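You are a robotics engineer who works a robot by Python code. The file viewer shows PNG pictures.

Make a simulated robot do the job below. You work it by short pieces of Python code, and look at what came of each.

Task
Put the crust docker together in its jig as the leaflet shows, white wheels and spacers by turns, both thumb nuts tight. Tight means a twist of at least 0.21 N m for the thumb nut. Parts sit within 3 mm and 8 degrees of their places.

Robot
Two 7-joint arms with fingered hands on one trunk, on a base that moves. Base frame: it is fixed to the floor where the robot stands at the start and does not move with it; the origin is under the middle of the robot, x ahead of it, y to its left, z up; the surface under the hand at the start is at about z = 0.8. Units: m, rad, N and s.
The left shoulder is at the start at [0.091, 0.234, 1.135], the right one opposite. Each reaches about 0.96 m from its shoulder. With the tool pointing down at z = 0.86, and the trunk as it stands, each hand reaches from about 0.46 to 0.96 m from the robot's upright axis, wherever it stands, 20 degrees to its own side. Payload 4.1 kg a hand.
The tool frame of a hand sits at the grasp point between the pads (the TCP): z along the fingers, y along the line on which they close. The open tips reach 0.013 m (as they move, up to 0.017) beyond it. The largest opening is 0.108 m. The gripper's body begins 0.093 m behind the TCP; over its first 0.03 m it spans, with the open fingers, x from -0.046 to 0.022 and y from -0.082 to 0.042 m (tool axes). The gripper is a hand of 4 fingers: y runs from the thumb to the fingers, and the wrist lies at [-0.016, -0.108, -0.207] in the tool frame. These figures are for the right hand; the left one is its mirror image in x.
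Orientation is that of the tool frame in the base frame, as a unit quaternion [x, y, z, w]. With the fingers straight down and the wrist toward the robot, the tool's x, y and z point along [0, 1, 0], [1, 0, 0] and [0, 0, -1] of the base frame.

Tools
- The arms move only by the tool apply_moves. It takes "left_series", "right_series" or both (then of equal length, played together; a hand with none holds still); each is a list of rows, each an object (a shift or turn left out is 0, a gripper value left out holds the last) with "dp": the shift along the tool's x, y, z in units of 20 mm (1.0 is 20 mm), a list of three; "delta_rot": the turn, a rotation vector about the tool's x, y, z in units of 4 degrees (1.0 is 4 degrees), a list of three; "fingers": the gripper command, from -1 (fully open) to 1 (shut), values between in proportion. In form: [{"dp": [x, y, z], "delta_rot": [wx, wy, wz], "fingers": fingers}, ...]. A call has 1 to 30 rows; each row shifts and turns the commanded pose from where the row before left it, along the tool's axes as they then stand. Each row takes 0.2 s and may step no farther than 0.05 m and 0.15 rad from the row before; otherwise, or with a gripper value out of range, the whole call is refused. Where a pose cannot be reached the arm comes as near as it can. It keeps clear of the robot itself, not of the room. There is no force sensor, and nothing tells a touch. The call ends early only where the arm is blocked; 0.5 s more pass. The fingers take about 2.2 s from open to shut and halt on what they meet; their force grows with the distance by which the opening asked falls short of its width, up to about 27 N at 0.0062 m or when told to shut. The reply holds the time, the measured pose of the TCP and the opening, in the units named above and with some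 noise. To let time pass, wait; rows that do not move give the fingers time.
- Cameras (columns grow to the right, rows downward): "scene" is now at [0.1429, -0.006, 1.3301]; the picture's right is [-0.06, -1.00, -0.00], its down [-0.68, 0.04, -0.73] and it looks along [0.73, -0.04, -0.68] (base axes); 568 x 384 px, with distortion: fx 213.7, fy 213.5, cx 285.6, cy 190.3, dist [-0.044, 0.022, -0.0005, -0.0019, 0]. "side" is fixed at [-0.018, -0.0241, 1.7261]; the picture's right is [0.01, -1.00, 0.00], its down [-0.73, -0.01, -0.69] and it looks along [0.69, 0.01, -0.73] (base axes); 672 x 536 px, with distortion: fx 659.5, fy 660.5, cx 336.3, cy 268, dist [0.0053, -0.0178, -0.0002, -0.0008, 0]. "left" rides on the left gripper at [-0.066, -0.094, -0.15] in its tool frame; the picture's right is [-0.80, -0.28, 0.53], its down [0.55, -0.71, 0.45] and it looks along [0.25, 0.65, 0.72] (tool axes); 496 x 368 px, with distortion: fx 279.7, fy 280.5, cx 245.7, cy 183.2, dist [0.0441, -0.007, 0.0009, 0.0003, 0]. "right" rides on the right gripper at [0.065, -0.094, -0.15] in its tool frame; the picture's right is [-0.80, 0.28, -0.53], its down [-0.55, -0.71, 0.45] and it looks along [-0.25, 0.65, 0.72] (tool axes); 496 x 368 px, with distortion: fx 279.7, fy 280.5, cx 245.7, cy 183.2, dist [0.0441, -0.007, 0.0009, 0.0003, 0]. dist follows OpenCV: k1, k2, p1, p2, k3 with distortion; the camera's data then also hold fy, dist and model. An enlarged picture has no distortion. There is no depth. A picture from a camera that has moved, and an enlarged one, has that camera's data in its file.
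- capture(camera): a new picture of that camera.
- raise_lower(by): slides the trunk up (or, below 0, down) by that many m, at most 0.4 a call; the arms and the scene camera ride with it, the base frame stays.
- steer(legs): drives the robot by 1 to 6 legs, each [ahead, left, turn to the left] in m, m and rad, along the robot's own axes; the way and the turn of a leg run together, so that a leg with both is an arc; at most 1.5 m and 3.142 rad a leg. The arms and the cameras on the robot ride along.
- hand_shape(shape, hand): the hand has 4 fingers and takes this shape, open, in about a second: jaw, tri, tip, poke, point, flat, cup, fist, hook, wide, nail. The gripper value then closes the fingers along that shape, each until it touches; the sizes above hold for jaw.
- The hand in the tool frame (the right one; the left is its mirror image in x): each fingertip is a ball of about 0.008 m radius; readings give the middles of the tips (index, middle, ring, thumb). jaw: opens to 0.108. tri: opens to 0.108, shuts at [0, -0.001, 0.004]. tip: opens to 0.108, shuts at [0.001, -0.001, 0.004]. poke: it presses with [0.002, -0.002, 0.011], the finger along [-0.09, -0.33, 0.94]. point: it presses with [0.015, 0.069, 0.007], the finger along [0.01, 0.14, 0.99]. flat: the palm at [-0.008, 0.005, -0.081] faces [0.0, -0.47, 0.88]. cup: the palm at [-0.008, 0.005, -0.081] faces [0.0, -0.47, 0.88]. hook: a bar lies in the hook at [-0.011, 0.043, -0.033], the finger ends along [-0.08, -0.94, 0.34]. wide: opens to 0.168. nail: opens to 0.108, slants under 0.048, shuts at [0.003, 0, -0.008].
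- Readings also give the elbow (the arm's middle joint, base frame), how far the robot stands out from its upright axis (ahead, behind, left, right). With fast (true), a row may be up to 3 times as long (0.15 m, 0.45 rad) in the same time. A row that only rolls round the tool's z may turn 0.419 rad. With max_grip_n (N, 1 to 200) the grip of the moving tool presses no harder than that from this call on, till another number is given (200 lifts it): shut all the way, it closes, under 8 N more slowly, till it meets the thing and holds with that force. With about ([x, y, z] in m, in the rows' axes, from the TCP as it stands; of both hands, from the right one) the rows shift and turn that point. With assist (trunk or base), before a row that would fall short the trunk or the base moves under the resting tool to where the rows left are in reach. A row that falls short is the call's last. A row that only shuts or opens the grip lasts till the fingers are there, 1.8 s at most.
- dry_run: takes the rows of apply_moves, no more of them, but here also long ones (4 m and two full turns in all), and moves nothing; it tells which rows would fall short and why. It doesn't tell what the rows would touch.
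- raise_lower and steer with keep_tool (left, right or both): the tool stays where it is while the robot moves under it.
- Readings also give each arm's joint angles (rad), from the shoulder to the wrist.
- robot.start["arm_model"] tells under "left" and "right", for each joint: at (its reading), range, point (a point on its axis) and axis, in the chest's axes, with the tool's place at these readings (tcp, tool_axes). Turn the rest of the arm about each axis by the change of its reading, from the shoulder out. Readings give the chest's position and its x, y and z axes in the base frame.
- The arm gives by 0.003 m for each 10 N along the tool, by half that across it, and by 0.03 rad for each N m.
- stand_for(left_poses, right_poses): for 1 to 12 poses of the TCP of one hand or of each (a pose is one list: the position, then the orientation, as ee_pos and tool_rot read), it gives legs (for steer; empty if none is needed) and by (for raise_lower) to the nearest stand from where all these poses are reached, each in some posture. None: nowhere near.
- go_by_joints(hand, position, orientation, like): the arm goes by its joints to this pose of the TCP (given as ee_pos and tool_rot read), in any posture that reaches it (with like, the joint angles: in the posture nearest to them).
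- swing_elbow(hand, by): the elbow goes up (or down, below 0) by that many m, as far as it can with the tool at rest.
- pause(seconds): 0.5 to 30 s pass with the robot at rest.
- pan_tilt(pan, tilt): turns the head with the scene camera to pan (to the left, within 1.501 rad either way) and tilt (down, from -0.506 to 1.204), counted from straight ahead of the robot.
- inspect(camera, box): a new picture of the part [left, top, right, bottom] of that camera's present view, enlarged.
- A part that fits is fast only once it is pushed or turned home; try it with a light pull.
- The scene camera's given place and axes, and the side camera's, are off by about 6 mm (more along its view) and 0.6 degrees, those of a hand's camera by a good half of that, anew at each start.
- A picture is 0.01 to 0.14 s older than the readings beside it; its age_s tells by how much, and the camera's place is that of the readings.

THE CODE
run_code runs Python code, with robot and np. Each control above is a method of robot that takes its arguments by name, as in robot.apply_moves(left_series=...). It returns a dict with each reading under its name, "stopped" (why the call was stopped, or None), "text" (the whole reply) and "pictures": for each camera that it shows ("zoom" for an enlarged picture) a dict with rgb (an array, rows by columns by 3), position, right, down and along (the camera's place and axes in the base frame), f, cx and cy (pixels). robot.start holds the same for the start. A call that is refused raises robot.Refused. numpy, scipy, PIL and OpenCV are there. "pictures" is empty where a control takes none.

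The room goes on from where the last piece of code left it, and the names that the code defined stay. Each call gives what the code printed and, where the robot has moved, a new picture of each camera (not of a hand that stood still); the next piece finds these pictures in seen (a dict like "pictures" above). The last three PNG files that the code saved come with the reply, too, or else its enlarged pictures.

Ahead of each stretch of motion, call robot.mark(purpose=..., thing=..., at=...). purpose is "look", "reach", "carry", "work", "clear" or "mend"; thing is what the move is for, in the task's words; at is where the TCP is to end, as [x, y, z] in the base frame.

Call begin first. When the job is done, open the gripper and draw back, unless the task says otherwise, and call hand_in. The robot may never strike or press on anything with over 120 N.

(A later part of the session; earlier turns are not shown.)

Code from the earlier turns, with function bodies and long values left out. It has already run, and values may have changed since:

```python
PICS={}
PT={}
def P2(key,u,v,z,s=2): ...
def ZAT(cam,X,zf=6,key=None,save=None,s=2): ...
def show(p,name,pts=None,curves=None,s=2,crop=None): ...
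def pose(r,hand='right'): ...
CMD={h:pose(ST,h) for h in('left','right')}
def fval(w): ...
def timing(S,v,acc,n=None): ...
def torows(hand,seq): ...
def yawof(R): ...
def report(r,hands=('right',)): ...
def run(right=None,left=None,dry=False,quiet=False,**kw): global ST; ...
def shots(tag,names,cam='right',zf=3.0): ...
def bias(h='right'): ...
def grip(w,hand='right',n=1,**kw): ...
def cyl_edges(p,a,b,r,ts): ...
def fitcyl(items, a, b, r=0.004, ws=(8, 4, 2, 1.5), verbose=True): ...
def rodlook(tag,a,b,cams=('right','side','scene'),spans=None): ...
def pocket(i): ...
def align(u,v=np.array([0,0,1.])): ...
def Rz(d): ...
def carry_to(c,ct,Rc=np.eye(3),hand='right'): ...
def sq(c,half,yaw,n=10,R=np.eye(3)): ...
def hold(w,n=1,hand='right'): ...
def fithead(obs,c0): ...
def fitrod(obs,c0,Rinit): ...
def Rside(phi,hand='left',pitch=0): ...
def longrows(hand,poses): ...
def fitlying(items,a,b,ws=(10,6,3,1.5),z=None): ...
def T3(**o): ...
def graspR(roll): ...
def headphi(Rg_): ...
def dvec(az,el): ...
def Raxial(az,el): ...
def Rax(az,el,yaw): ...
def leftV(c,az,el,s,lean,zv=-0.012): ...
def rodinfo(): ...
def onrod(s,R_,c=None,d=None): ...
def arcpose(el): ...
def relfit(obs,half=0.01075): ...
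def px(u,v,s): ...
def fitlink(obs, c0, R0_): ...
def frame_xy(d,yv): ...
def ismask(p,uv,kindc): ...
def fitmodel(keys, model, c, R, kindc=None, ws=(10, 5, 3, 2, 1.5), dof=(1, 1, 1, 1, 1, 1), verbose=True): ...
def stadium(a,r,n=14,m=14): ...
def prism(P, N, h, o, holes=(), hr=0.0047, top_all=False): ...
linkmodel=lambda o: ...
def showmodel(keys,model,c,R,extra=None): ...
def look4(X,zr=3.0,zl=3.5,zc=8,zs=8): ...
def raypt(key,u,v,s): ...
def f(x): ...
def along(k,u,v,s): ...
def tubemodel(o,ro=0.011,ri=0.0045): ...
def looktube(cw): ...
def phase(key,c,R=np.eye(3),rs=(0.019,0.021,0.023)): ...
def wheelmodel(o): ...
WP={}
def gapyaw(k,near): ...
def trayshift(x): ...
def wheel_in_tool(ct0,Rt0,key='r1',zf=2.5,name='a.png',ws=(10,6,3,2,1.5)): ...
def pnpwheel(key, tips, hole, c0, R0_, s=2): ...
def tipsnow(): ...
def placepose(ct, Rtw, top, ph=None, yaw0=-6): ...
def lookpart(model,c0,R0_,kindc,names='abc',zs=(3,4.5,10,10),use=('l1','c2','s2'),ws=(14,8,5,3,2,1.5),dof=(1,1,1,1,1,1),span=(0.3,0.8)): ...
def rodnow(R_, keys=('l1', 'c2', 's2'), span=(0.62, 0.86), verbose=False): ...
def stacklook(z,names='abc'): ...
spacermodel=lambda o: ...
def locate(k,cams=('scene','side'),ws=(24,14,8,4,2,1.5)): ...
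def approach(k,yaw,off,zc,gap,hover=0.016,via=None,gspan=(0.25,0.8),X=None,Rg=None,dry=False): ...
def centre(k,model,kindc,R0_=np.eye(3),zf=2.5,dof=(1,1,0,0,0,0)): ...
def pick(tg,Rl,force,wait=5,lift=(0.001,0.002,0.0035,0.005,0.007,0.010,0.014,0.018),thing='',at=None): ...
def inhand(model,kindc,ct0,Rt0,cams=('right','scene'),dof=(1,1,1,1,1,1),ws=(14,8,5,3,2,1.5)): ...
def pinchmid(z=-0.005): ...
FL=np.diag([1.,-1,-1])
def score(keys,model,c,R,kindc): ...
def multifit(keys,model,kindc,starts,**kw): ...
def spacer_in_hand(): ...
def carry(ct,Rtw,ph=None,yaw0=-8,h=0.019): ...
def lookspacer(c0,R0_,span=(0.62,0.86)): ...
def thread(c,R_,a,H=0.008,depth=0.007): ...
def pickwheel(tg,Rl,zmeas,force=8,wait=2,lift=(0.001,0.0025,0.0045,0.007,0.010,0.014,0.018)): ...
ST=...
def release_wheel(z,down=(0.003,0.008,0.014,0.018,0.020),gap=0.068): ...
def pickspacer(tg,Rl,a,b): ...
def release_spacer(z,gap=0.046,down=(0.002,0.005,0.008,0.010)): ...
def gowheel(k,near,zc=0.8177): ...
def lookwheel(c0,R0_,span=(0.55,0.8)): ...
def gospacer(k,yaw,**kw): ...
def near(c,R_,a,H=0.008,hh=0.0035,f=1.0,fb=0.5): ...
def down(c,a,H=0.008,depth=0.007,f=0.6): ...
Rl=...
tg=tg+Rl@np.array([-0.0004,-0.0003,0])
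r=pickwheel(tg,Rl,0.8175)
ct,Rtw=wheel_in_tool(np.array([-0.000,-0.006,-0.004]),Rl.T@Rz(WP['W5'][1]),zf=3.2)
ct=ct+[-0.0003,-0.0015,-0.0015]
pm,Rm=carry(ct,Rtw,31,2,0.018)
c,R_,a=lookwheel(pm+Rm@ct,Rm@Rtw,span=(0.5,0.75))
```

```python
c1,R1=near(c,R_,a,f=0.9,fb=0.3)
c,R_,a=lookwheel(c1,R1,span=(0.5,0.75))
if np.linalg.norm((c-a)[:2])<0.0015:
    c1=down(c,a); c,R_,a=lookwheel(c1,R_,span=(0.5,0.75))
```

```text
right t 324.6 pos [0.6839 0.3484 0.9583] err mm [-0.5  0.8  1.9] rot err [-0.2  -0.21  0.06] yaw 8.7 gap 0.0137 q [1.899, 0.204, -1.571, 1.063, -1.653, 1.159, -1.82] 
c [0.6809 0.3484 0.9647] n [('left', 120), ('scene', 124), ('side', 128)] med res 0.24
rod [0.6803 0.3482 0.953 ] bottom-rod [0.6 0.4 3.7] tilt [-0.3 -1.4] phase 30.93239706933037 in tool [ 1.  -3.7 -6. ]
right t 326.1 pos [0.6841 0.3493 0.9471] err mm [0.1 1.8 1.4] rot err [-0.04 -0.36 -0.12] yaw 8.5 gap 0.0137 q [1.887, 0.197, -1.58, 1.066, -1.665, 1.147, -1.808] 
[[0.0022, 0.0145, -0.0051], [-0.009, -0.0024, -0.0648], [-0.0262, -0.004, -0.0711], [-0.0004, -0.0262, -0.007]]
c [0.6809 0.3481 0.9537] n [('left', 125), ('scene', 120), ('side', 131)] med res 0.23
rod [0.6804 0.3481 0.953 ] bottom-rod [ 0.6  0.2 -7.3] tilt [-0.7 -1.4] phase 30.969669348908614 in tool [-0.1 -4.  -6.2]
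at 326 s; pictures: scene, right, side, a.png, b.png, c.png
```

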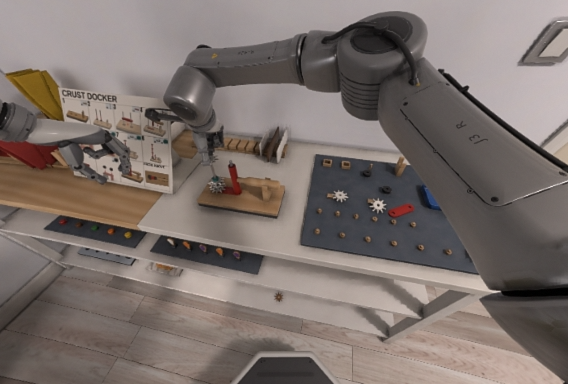

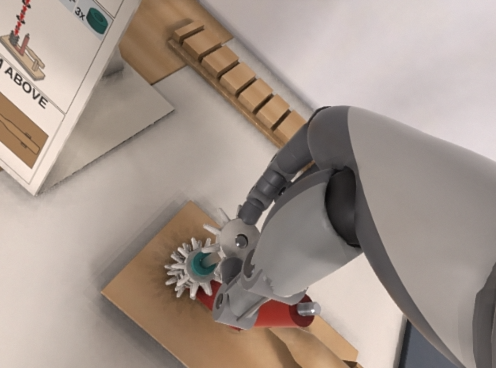

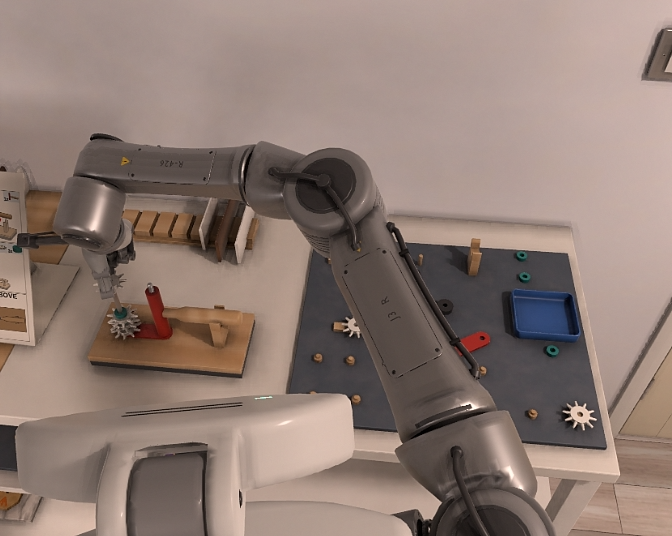

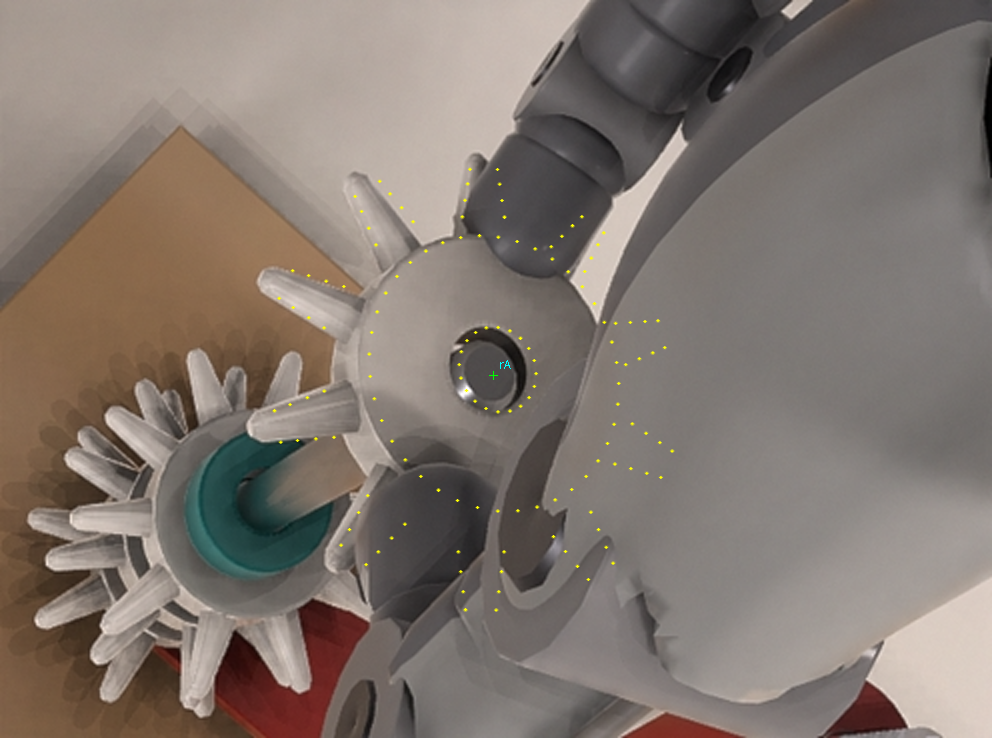

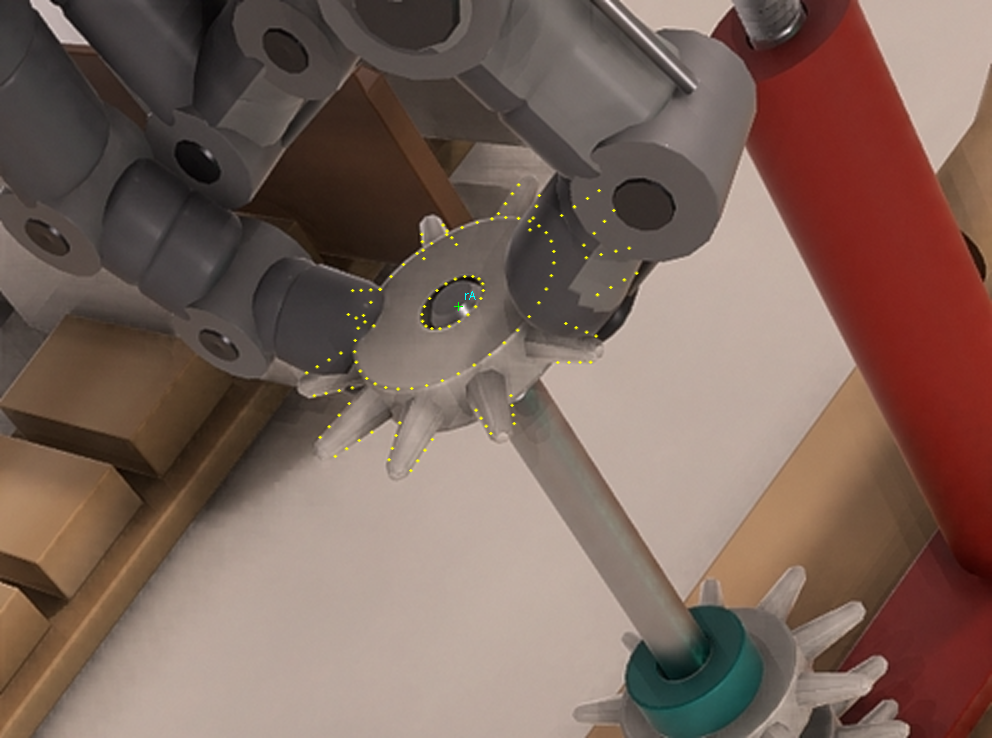

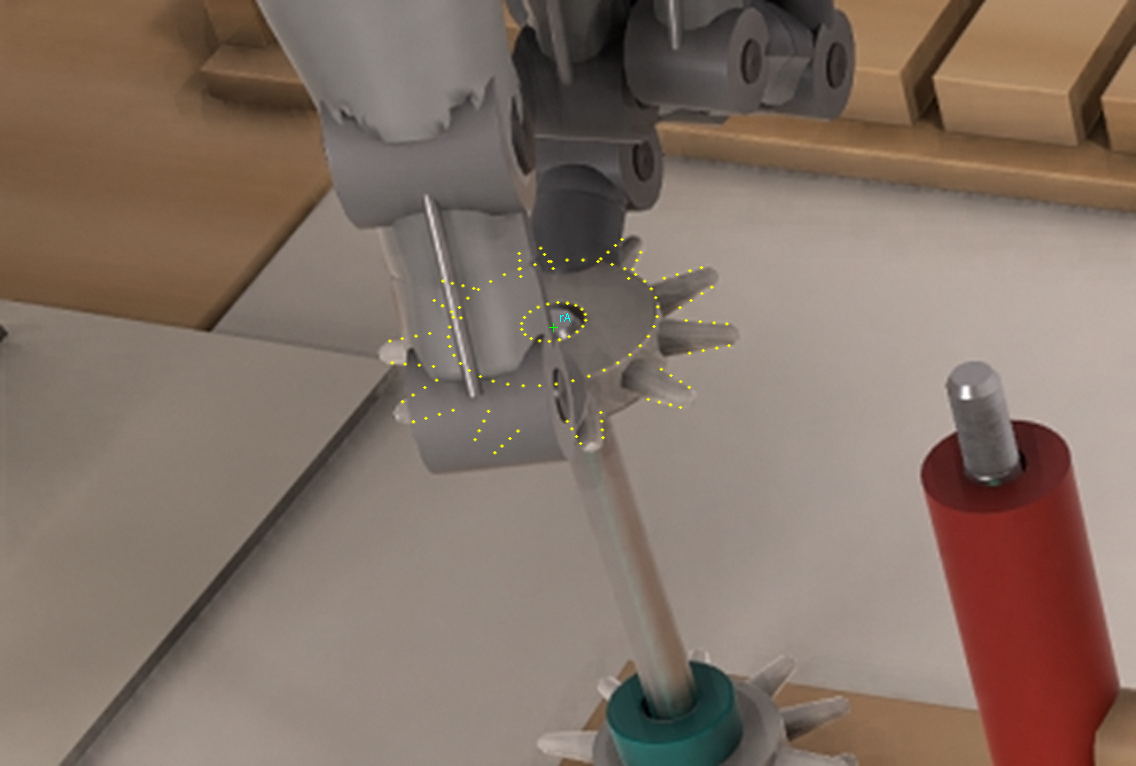

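```python
release_wheel(0.887)
o=locate('S4',cams=('side',))
p=ZAT('side',[PT['S4']+[0.03,0,0]],5,'s3'); show(p,'c.png',{'S4':PT['S4']},s=1.5)
```

```text
right t 327.4 pos [0.6837 0.3496 0.9268] err mm [-0.3  2.1  1.1] rot err [-0.04 -0.36 -0.12] yaw 8.5 gap 0.0137 q [1.864, 0.183, -1.597, 1.066, -1.684, 1.126, -1.789] 
[[0.0022, 0.0145, -0.0051], [-0.009, -0.0024, -0.0648], [-0.0262, -0.004, -0.0711], [-0.0004, -0.0262, -0.007]]
right t 328.6 pos [0.6838 0.3495 0.9269] err mm [-0.2  2.   1.2] rot err [-0.04 -0.36 -0.12] yaw 8.5 gap 0.0685 q [1.864, 0.183, -1.597, 1.066, -1.684, 1.126, -1.789] 
[[-0.0004, 0.042, 0.0025], [-0.0103, -0.004, -0.0505], [-0.0277, -0.008, -0.0601], [-0.0044, -0.0416, 0.0015]]
c [0.68   0.3482 0.8869] n [('left', 135), ('scene', 128), ('side', 128)] med res 0.25
phase 30.33758637833038
S4 sideS4 [ 0.658  -0.381   0.8178] [-0.2  0.2 -0. ] -0.0
at 329 s; pictures: scene, right, side, a.png, b.png, c.png
```

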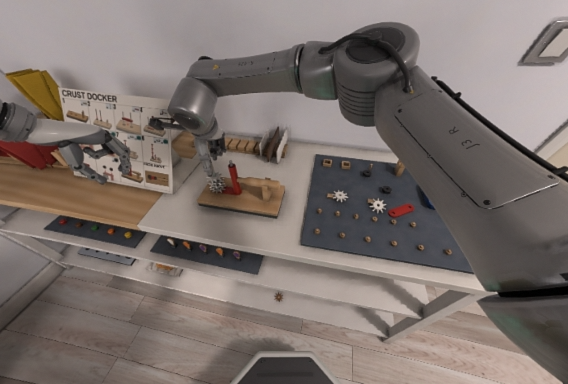

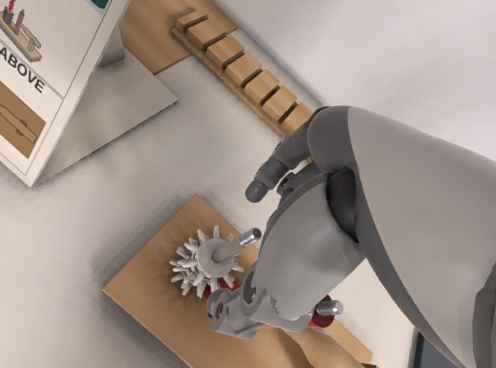

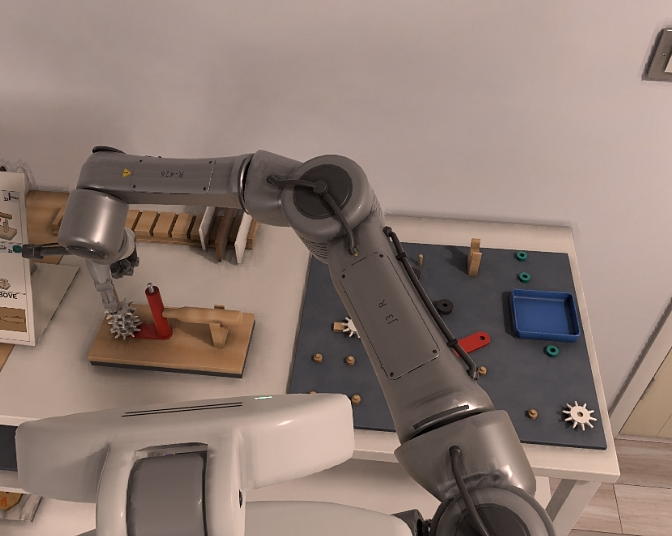

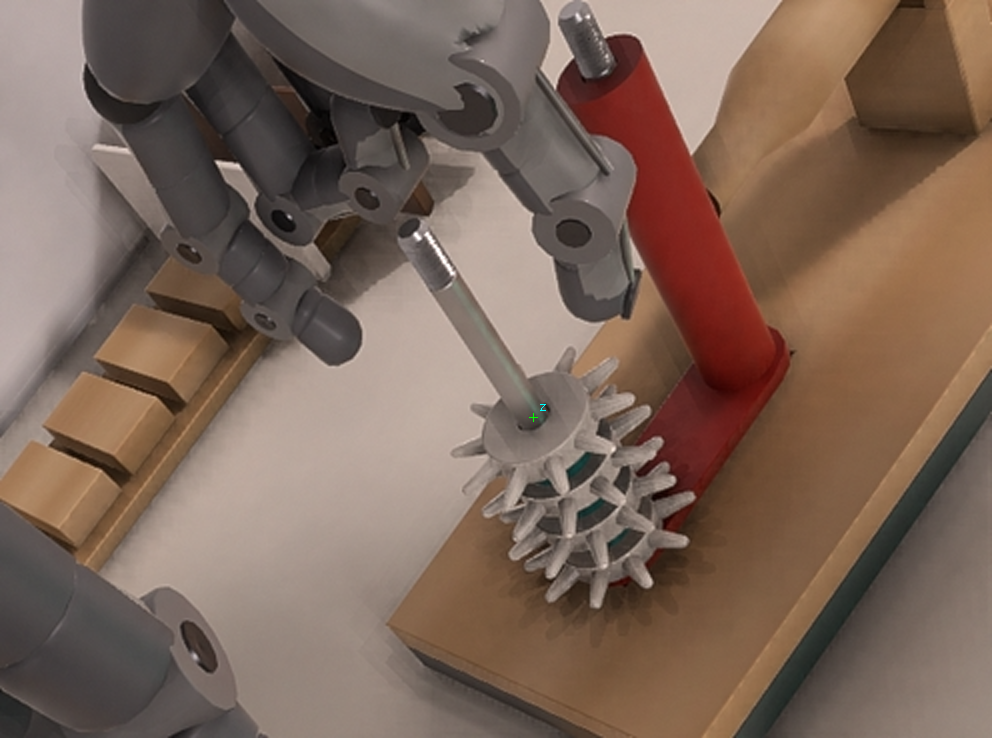

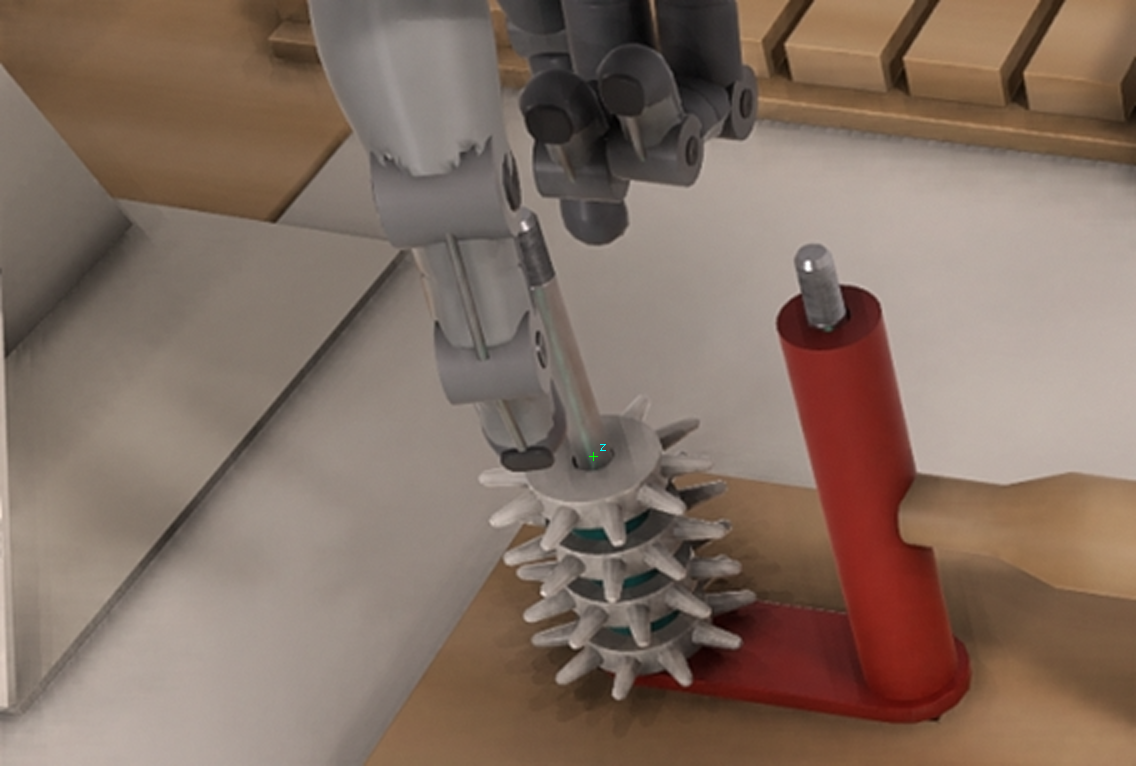

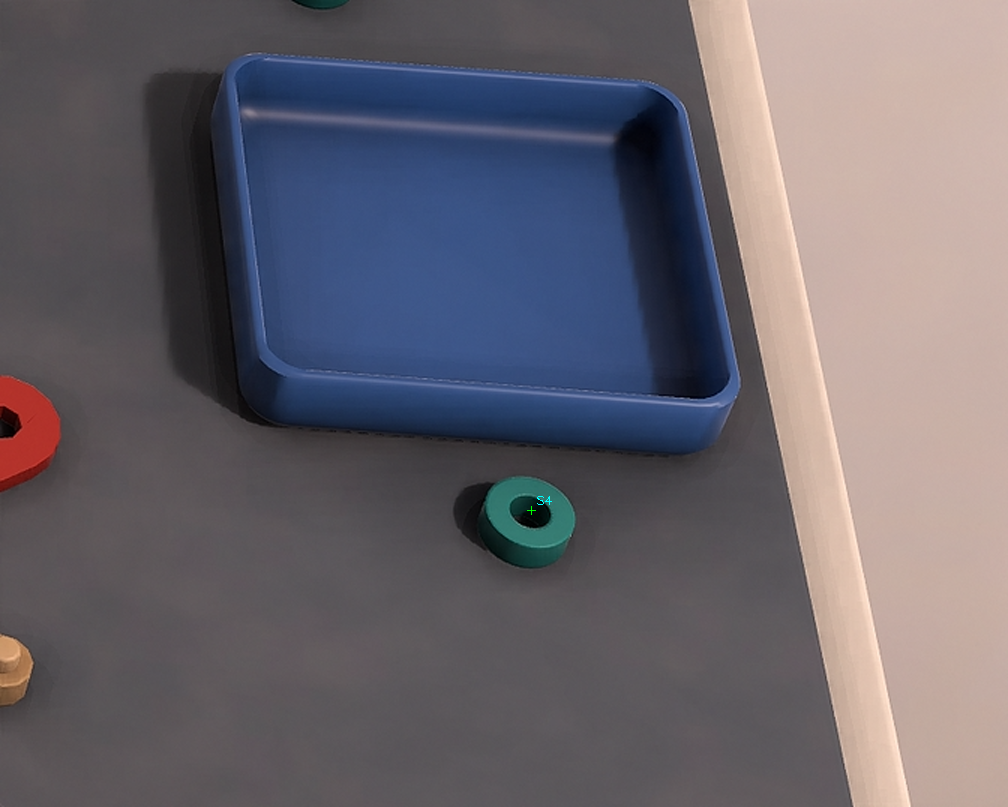

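```python
PT['S4']=np.array([0.658,-0.381,0.8178])
print(P2(PICS['s3'],px(400,434,1.5),0.810),P2(PICS['s3'],px(650,452,1.5),0.810))
for yw in(-85,-75):
    approach('S4',yw,(0.001,0),0.8092,0.031,hover=0.0,dry=True)
```

```text
Traceback (most recent call last):
  File "code184", line 2, in <module>
    print(P2(PICS['s3'],px(400,434,1.5),0.810),P2(PICS['s3'],px(650,452,1.5),0.810))
          ~~^^^^^^^^^^^^^^^^^^^^^^^^^^^^^^^^^^
TypeError: P2() missing 1 required positional argument: 'z'
at 329 s; pictures: none, as the robot has not moved
```

```python
for yw in(-85,-75):
    approach('S4',yw,(0.001,0),0.8092,0.031,hover=0.0,dry=True)
```

```text
23 rows: every row is in reach
right fingertips at the last pose, as now bent (base frame): [[0.66, -0.422, 0.806], [0.646, -0.377, 0.859], [0.629, -0.374, 0.868], [0.649, -0.339, 0.807]]
23 rows: every row is in reach
right fingertips at the last pose, as now bent (base frame): [[0.668, -0.421, 0.806], [0.646, -0.379, 0.859], [0.629, -0.379, 0.868], [0.642, -0.341, 0.807]]
at 329 s; pictures: scene, side
```

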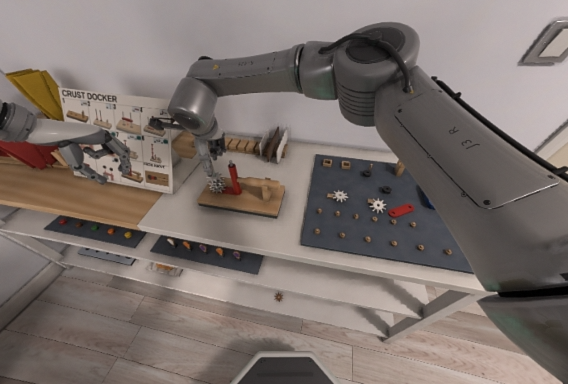

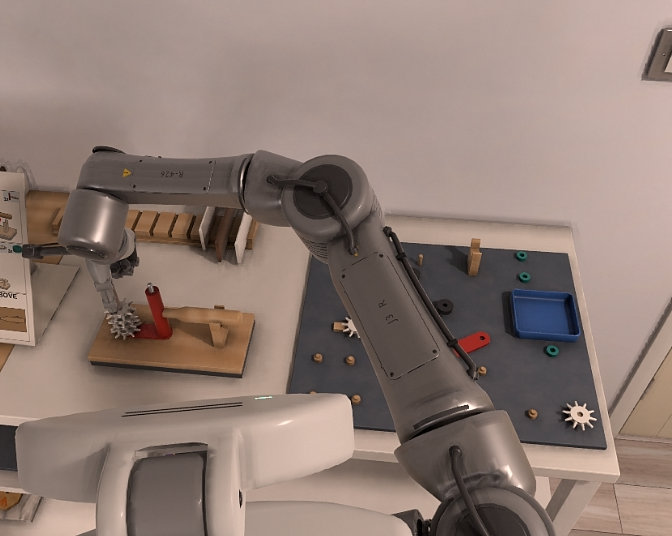

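```python
print(P2('s3',400,434,0.810,1.5),P2('s3',650,452,0.810,1.5))
tg,Rl,a,b=gospacer('S4',-84)
```

```text
[ 0.6854 -0.3585  0.81  ] [ 0.6812 -0.4152  0.81  ]
right t 334.2 pos [ 0.6576 -0.3802  0.8235] err mm [-1.7  2.2  0.1] rot err [0.   0.   0.07] yaw -83.9 gap 0.0318 q [1.691, 1.382, -2.121, 1.761, -1.871, 1.358, -0.799] 
[[0.0007, 0.0227, -0.0076], [-0.0103, -0.004, -0.0505], [-0.0272, -0.009, -0.0593], [-0.0009, -0.0239, -0.0091]]
c [ 0.658  -0.3813  0.8178] n [('right', 64)] med res 0.24
in tool by hand cam [0.3 1.2 5.7] by FK [0.3 0.8 5.7]
at 334 s; pictures: scene, right, side, a.png
```

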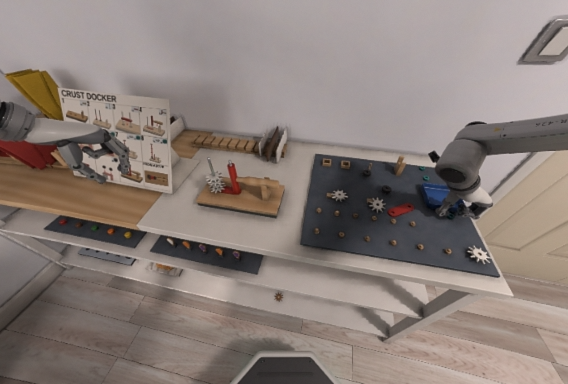

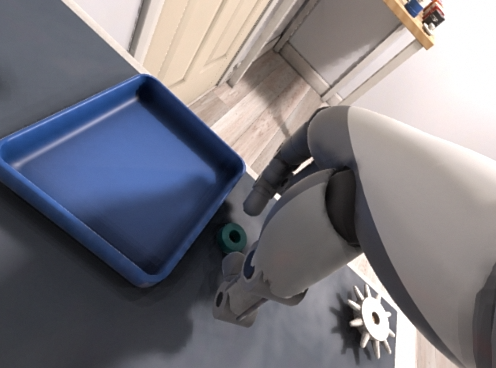

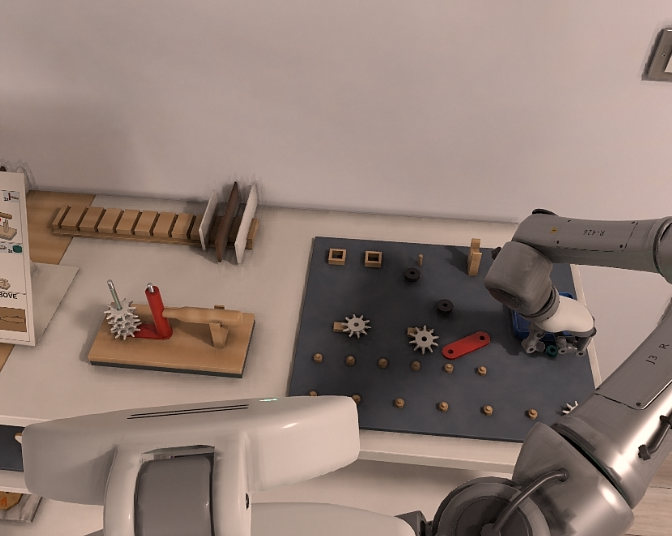

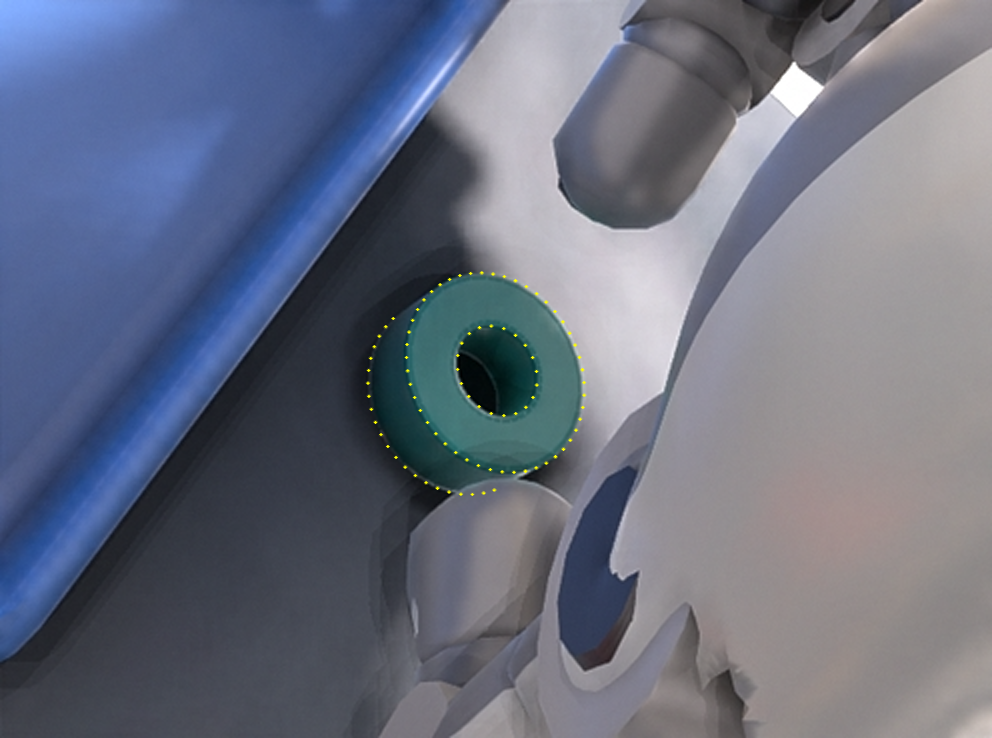

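```python
ct,Rtw=pickspacer(tg,Rl,a,b)
```

```text
right t 335.7 pos [ 0.6576 -0.3805  0.8108] err mm [-1.1  3.   2.6] rot err [-0.11 -0.01  0.07] yaw -83.9 gap 0.0322 q [1.662, 1.365, -2.121, 1.747, -1.885, 1.337, -0.782] 
[[0.0013, 0.0229, -0.0087], [-0.0103, -0.004, -0.0505], [-0.0272, -0.009, -0.0593], [-0.0009, -0.0239, -0.0091]]
right t 337.7 pos [ 0.6575 -0.3803  0.8106] err mm [-1.2  3.2  2.4] rot err [-0.11 -0.01  0.07] yaw -83.9 gap 0.0167 q [1.662, 1.365, -2.121, 1.747, -1.883, 1.337, -0.784] 
[[0.0022, 0.0164, -0.0083], [-0.0084, -0.0045, -0.061], [-0.0273, -0.0072, -0.0683], [0.0008, -0.0147, -0.0089]]
right t 339.8 pos [ 0.6569 -0.3813  0.8273] err mm [-1.8  2.2  1.1] rot err [0.   0.   0.07] yaw -83.9 gap 0.0114 q [1.691, 1.391, -2.112, 1.763, -1.873, 1.363, -0.808] 
[[0.0023, 0.014, -0.0082], [-0.0094, -0.0018, -0.0633], [-0.0266, -0.0051, -0.0715], [0.0019, -0.0129, -0.0079]]
score 31.7
in tool mm [ 2.3  1.8 -0.4] normal deg [3.8 4.4]
at 340 s; pictures: scene, right, side, a.png
```

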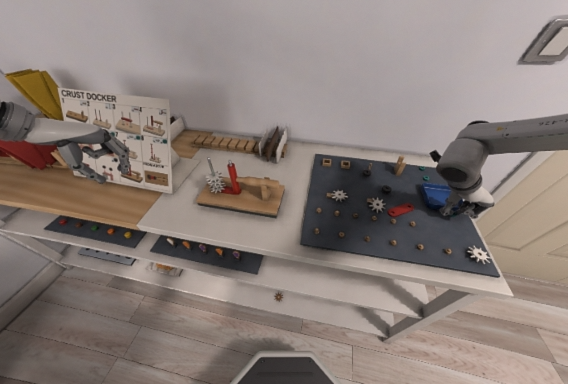

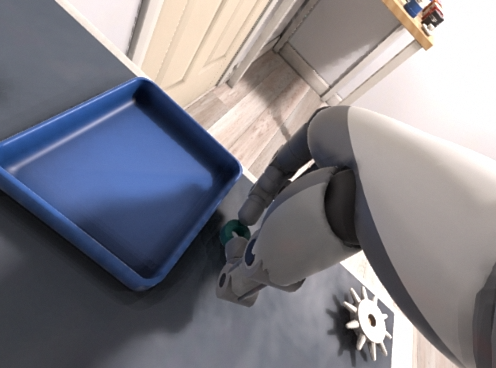

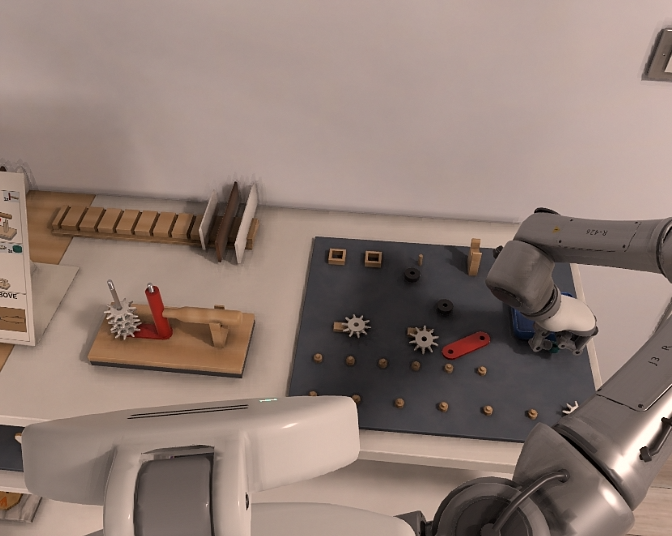

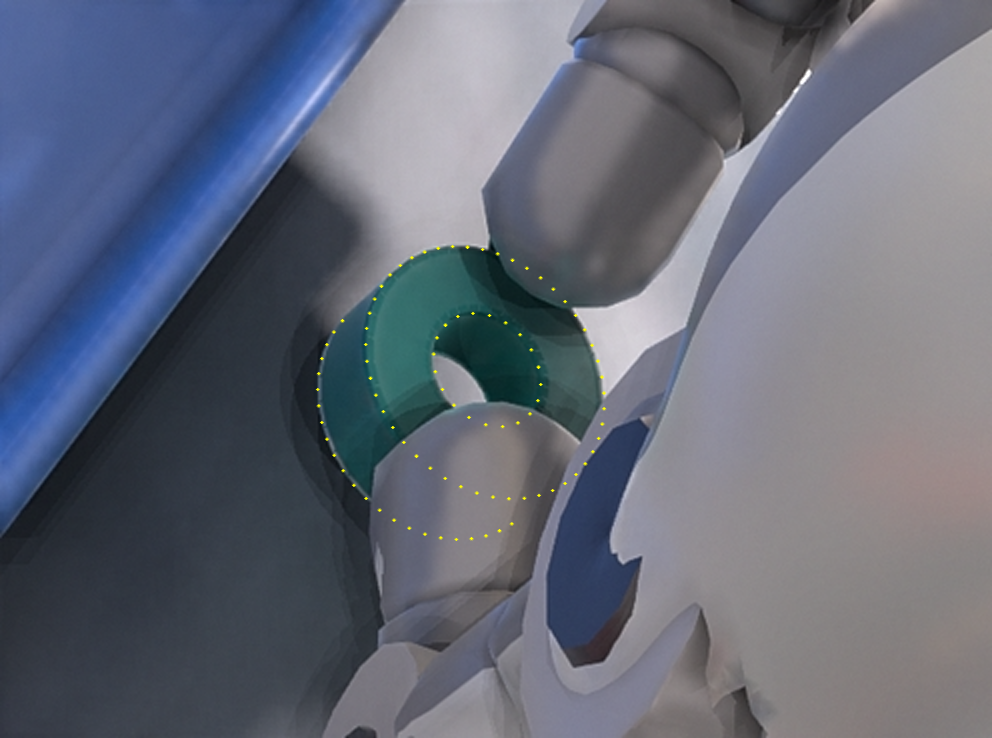

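```python
pm,Rm=pose(ST); X=pm+Rm@ct
ZAT('scene',[X],14,'c2'); ZAT('side',[X],14,'s2'); ZAT('right',[X],4.5,'hr')
c,R_=fitmodel(['hr','c2','s2'],spacermodel,X,Rm@Rtw,'teal',ws=(10,6,4,2,1.5),dof=(1,1,1,1,1,0)); showmodel(['hr','c2','s2'],spacermodel,c,R_)
print((Rm.T@(c-pm)*1000).round(1),np.degrees((Rm.T@R_)[:2,2]).round(1))
```

```text
c [ 0.6595 -0.3824  0.8282] n [('right', 31), ('scene', 38), ('side', 23)] med res 0.24
[ 2.5  1.3 -0.9] [1.3 3.6]
at 340 s; pictures: a.png, b.png, c.png
```

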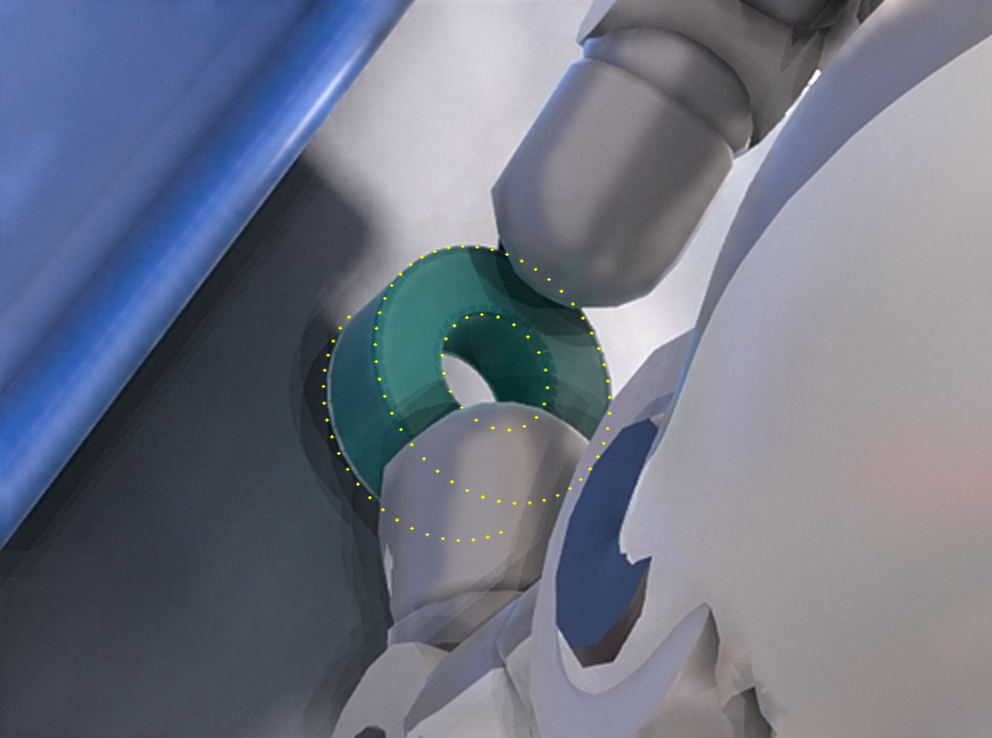

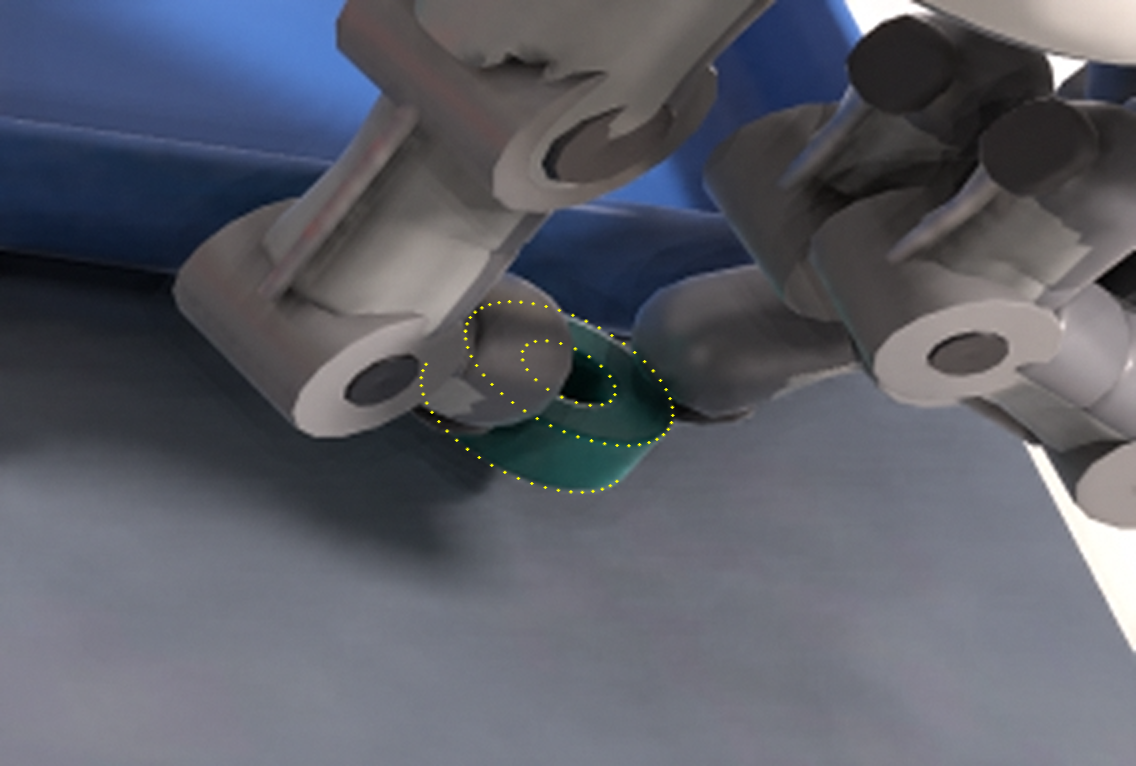

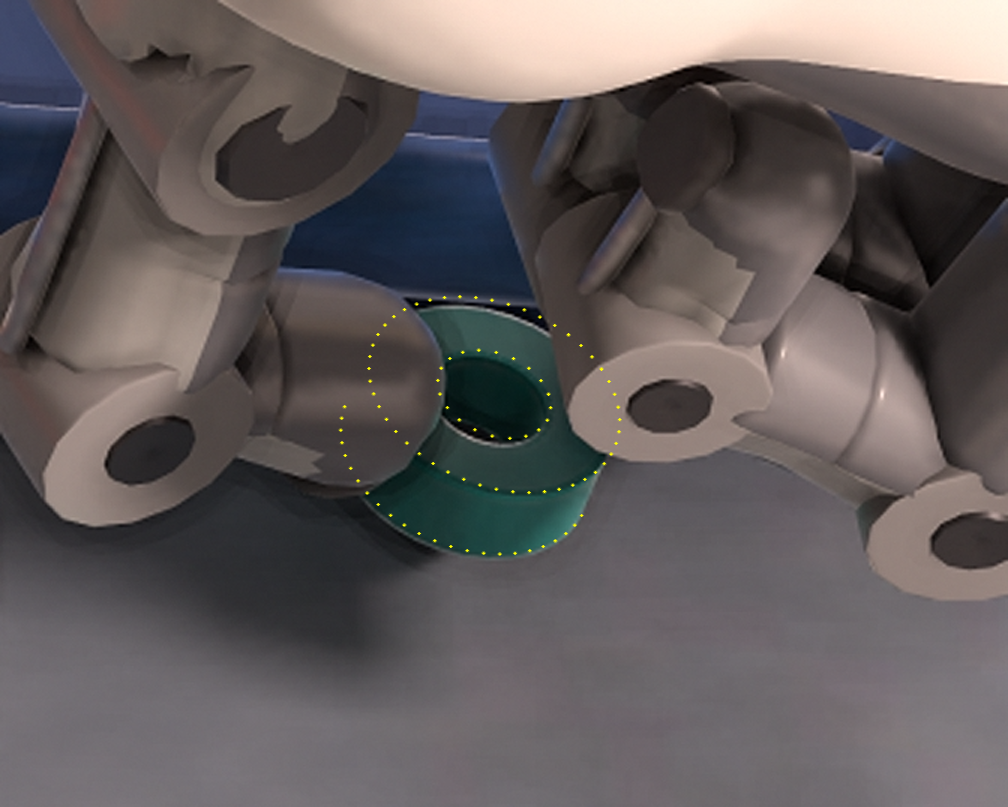

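```python
old=PICS['hr']['rgb'].astype(int)
r=robot.pause(seconds=2.5); ST=r; print(r['clock'],r['right_fingertips'],r['right_finger_gap'])
ZAT('scene',[X],14,'c2'); ZAT('side',[X],14,'s2'); ZAT('right',[X],4.5,'hr')
pm,Rm=pose(ST)
c,R_=fitmodel(['hr','c2','s2'],spacermodel,c,R_,'teal',ws=(10,6,4,2,1.5),dof=(1,1,1,1,1,0)); showmodel(['hr','c2','s2'],spacermodel,c,R_)
print((Rm.T@(c-pm)*1000).round(1),np.degrees((Rm.T@R_)[:2,2]).round(1))
```

```text
342.3 [[0.0023, 0.014, -0.0082], [-0.0093, -0.0026, -0.0641], [-0.0266, -0.0051, -0.0715], [0.0019, -0.0129, -0.0079]] 0.011
c [ 0.6595 -0.3822  0.8282] n [('right', 33), ('scene', 38), ('side', 21)] med res 0.25
[ 2.5  1.4 -0.7] [1.9 4.3]
at 342 s; pictures: scene, side, a.png, b.png, c.png
```

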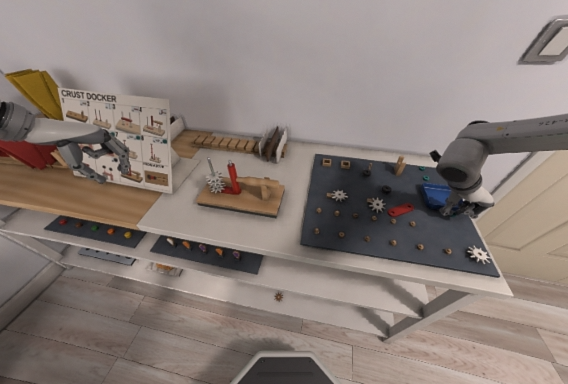

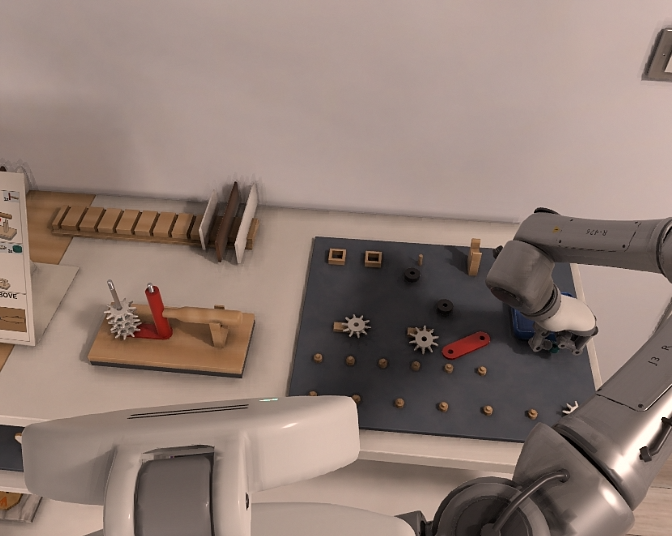

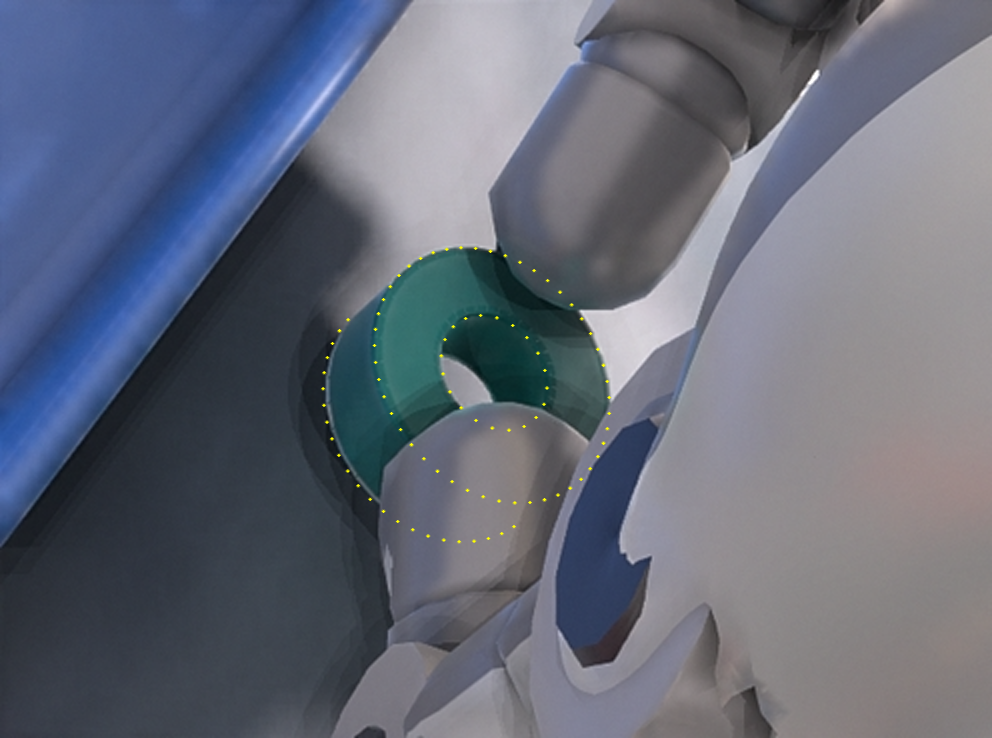

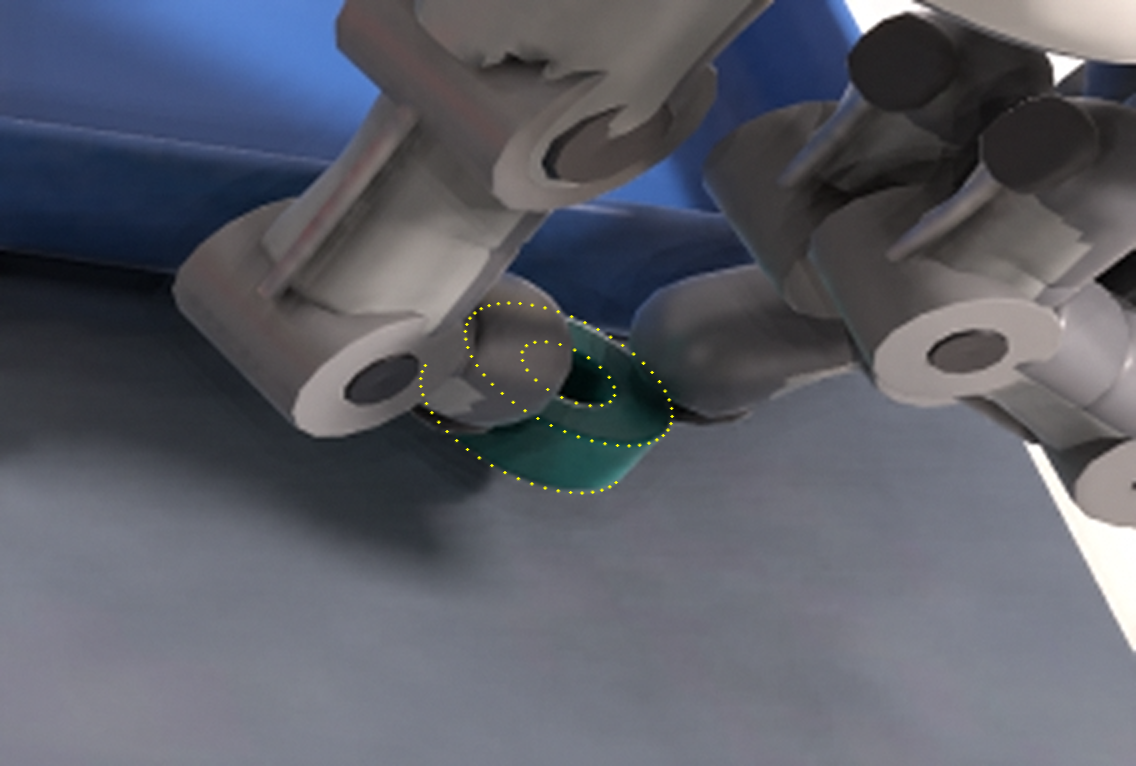

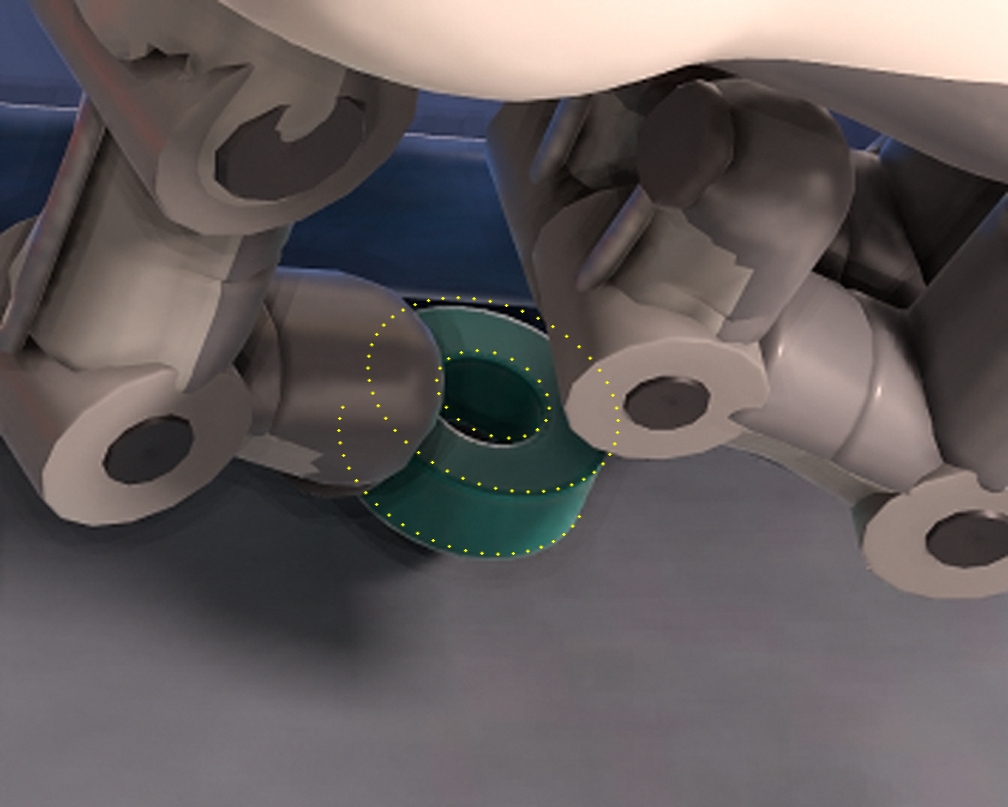

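```python
ct=np.array([0.0022,0.0014,-0.0008]); Rtw=align(np.array([0,0,-1.]),np.array([0.045,0.07,-1.])/np.linalg.norm([0.045,0.07,-1.]))@FL
pm,Rm=carry(ct,Rtw,None,0,0.018)
c,R_,a=lookspacer(pm+Rm@ct,Rm@Rtw,span=(0.56,0.8))
```

```text
right t 348.3 pos [0.6804 0.3482 0.9693] err mm [-0.8  3.6  0.8] rot err [-0.13  0.12 -0.25] yaw -0.3 gap 0.0104 q [1.995, 0.159, -1.625, 1.14, -1.796, 1.265, -1.524] 
[[0.0023, 0.014, -0.0082], [-0.0093, -0.0039, -0.0576], [-0.0273, -0.0073, -0.0667], [0.0006, -0.0145, -0.0086]]
score 71.6
rod [0.6812 0.3485 0.953 ] bottom-rod [2.2 2.2 9.9] tilt [-0.4  0.3]
at 348 s; pictures: scene, right, side, a.png, b.png, c.png
```

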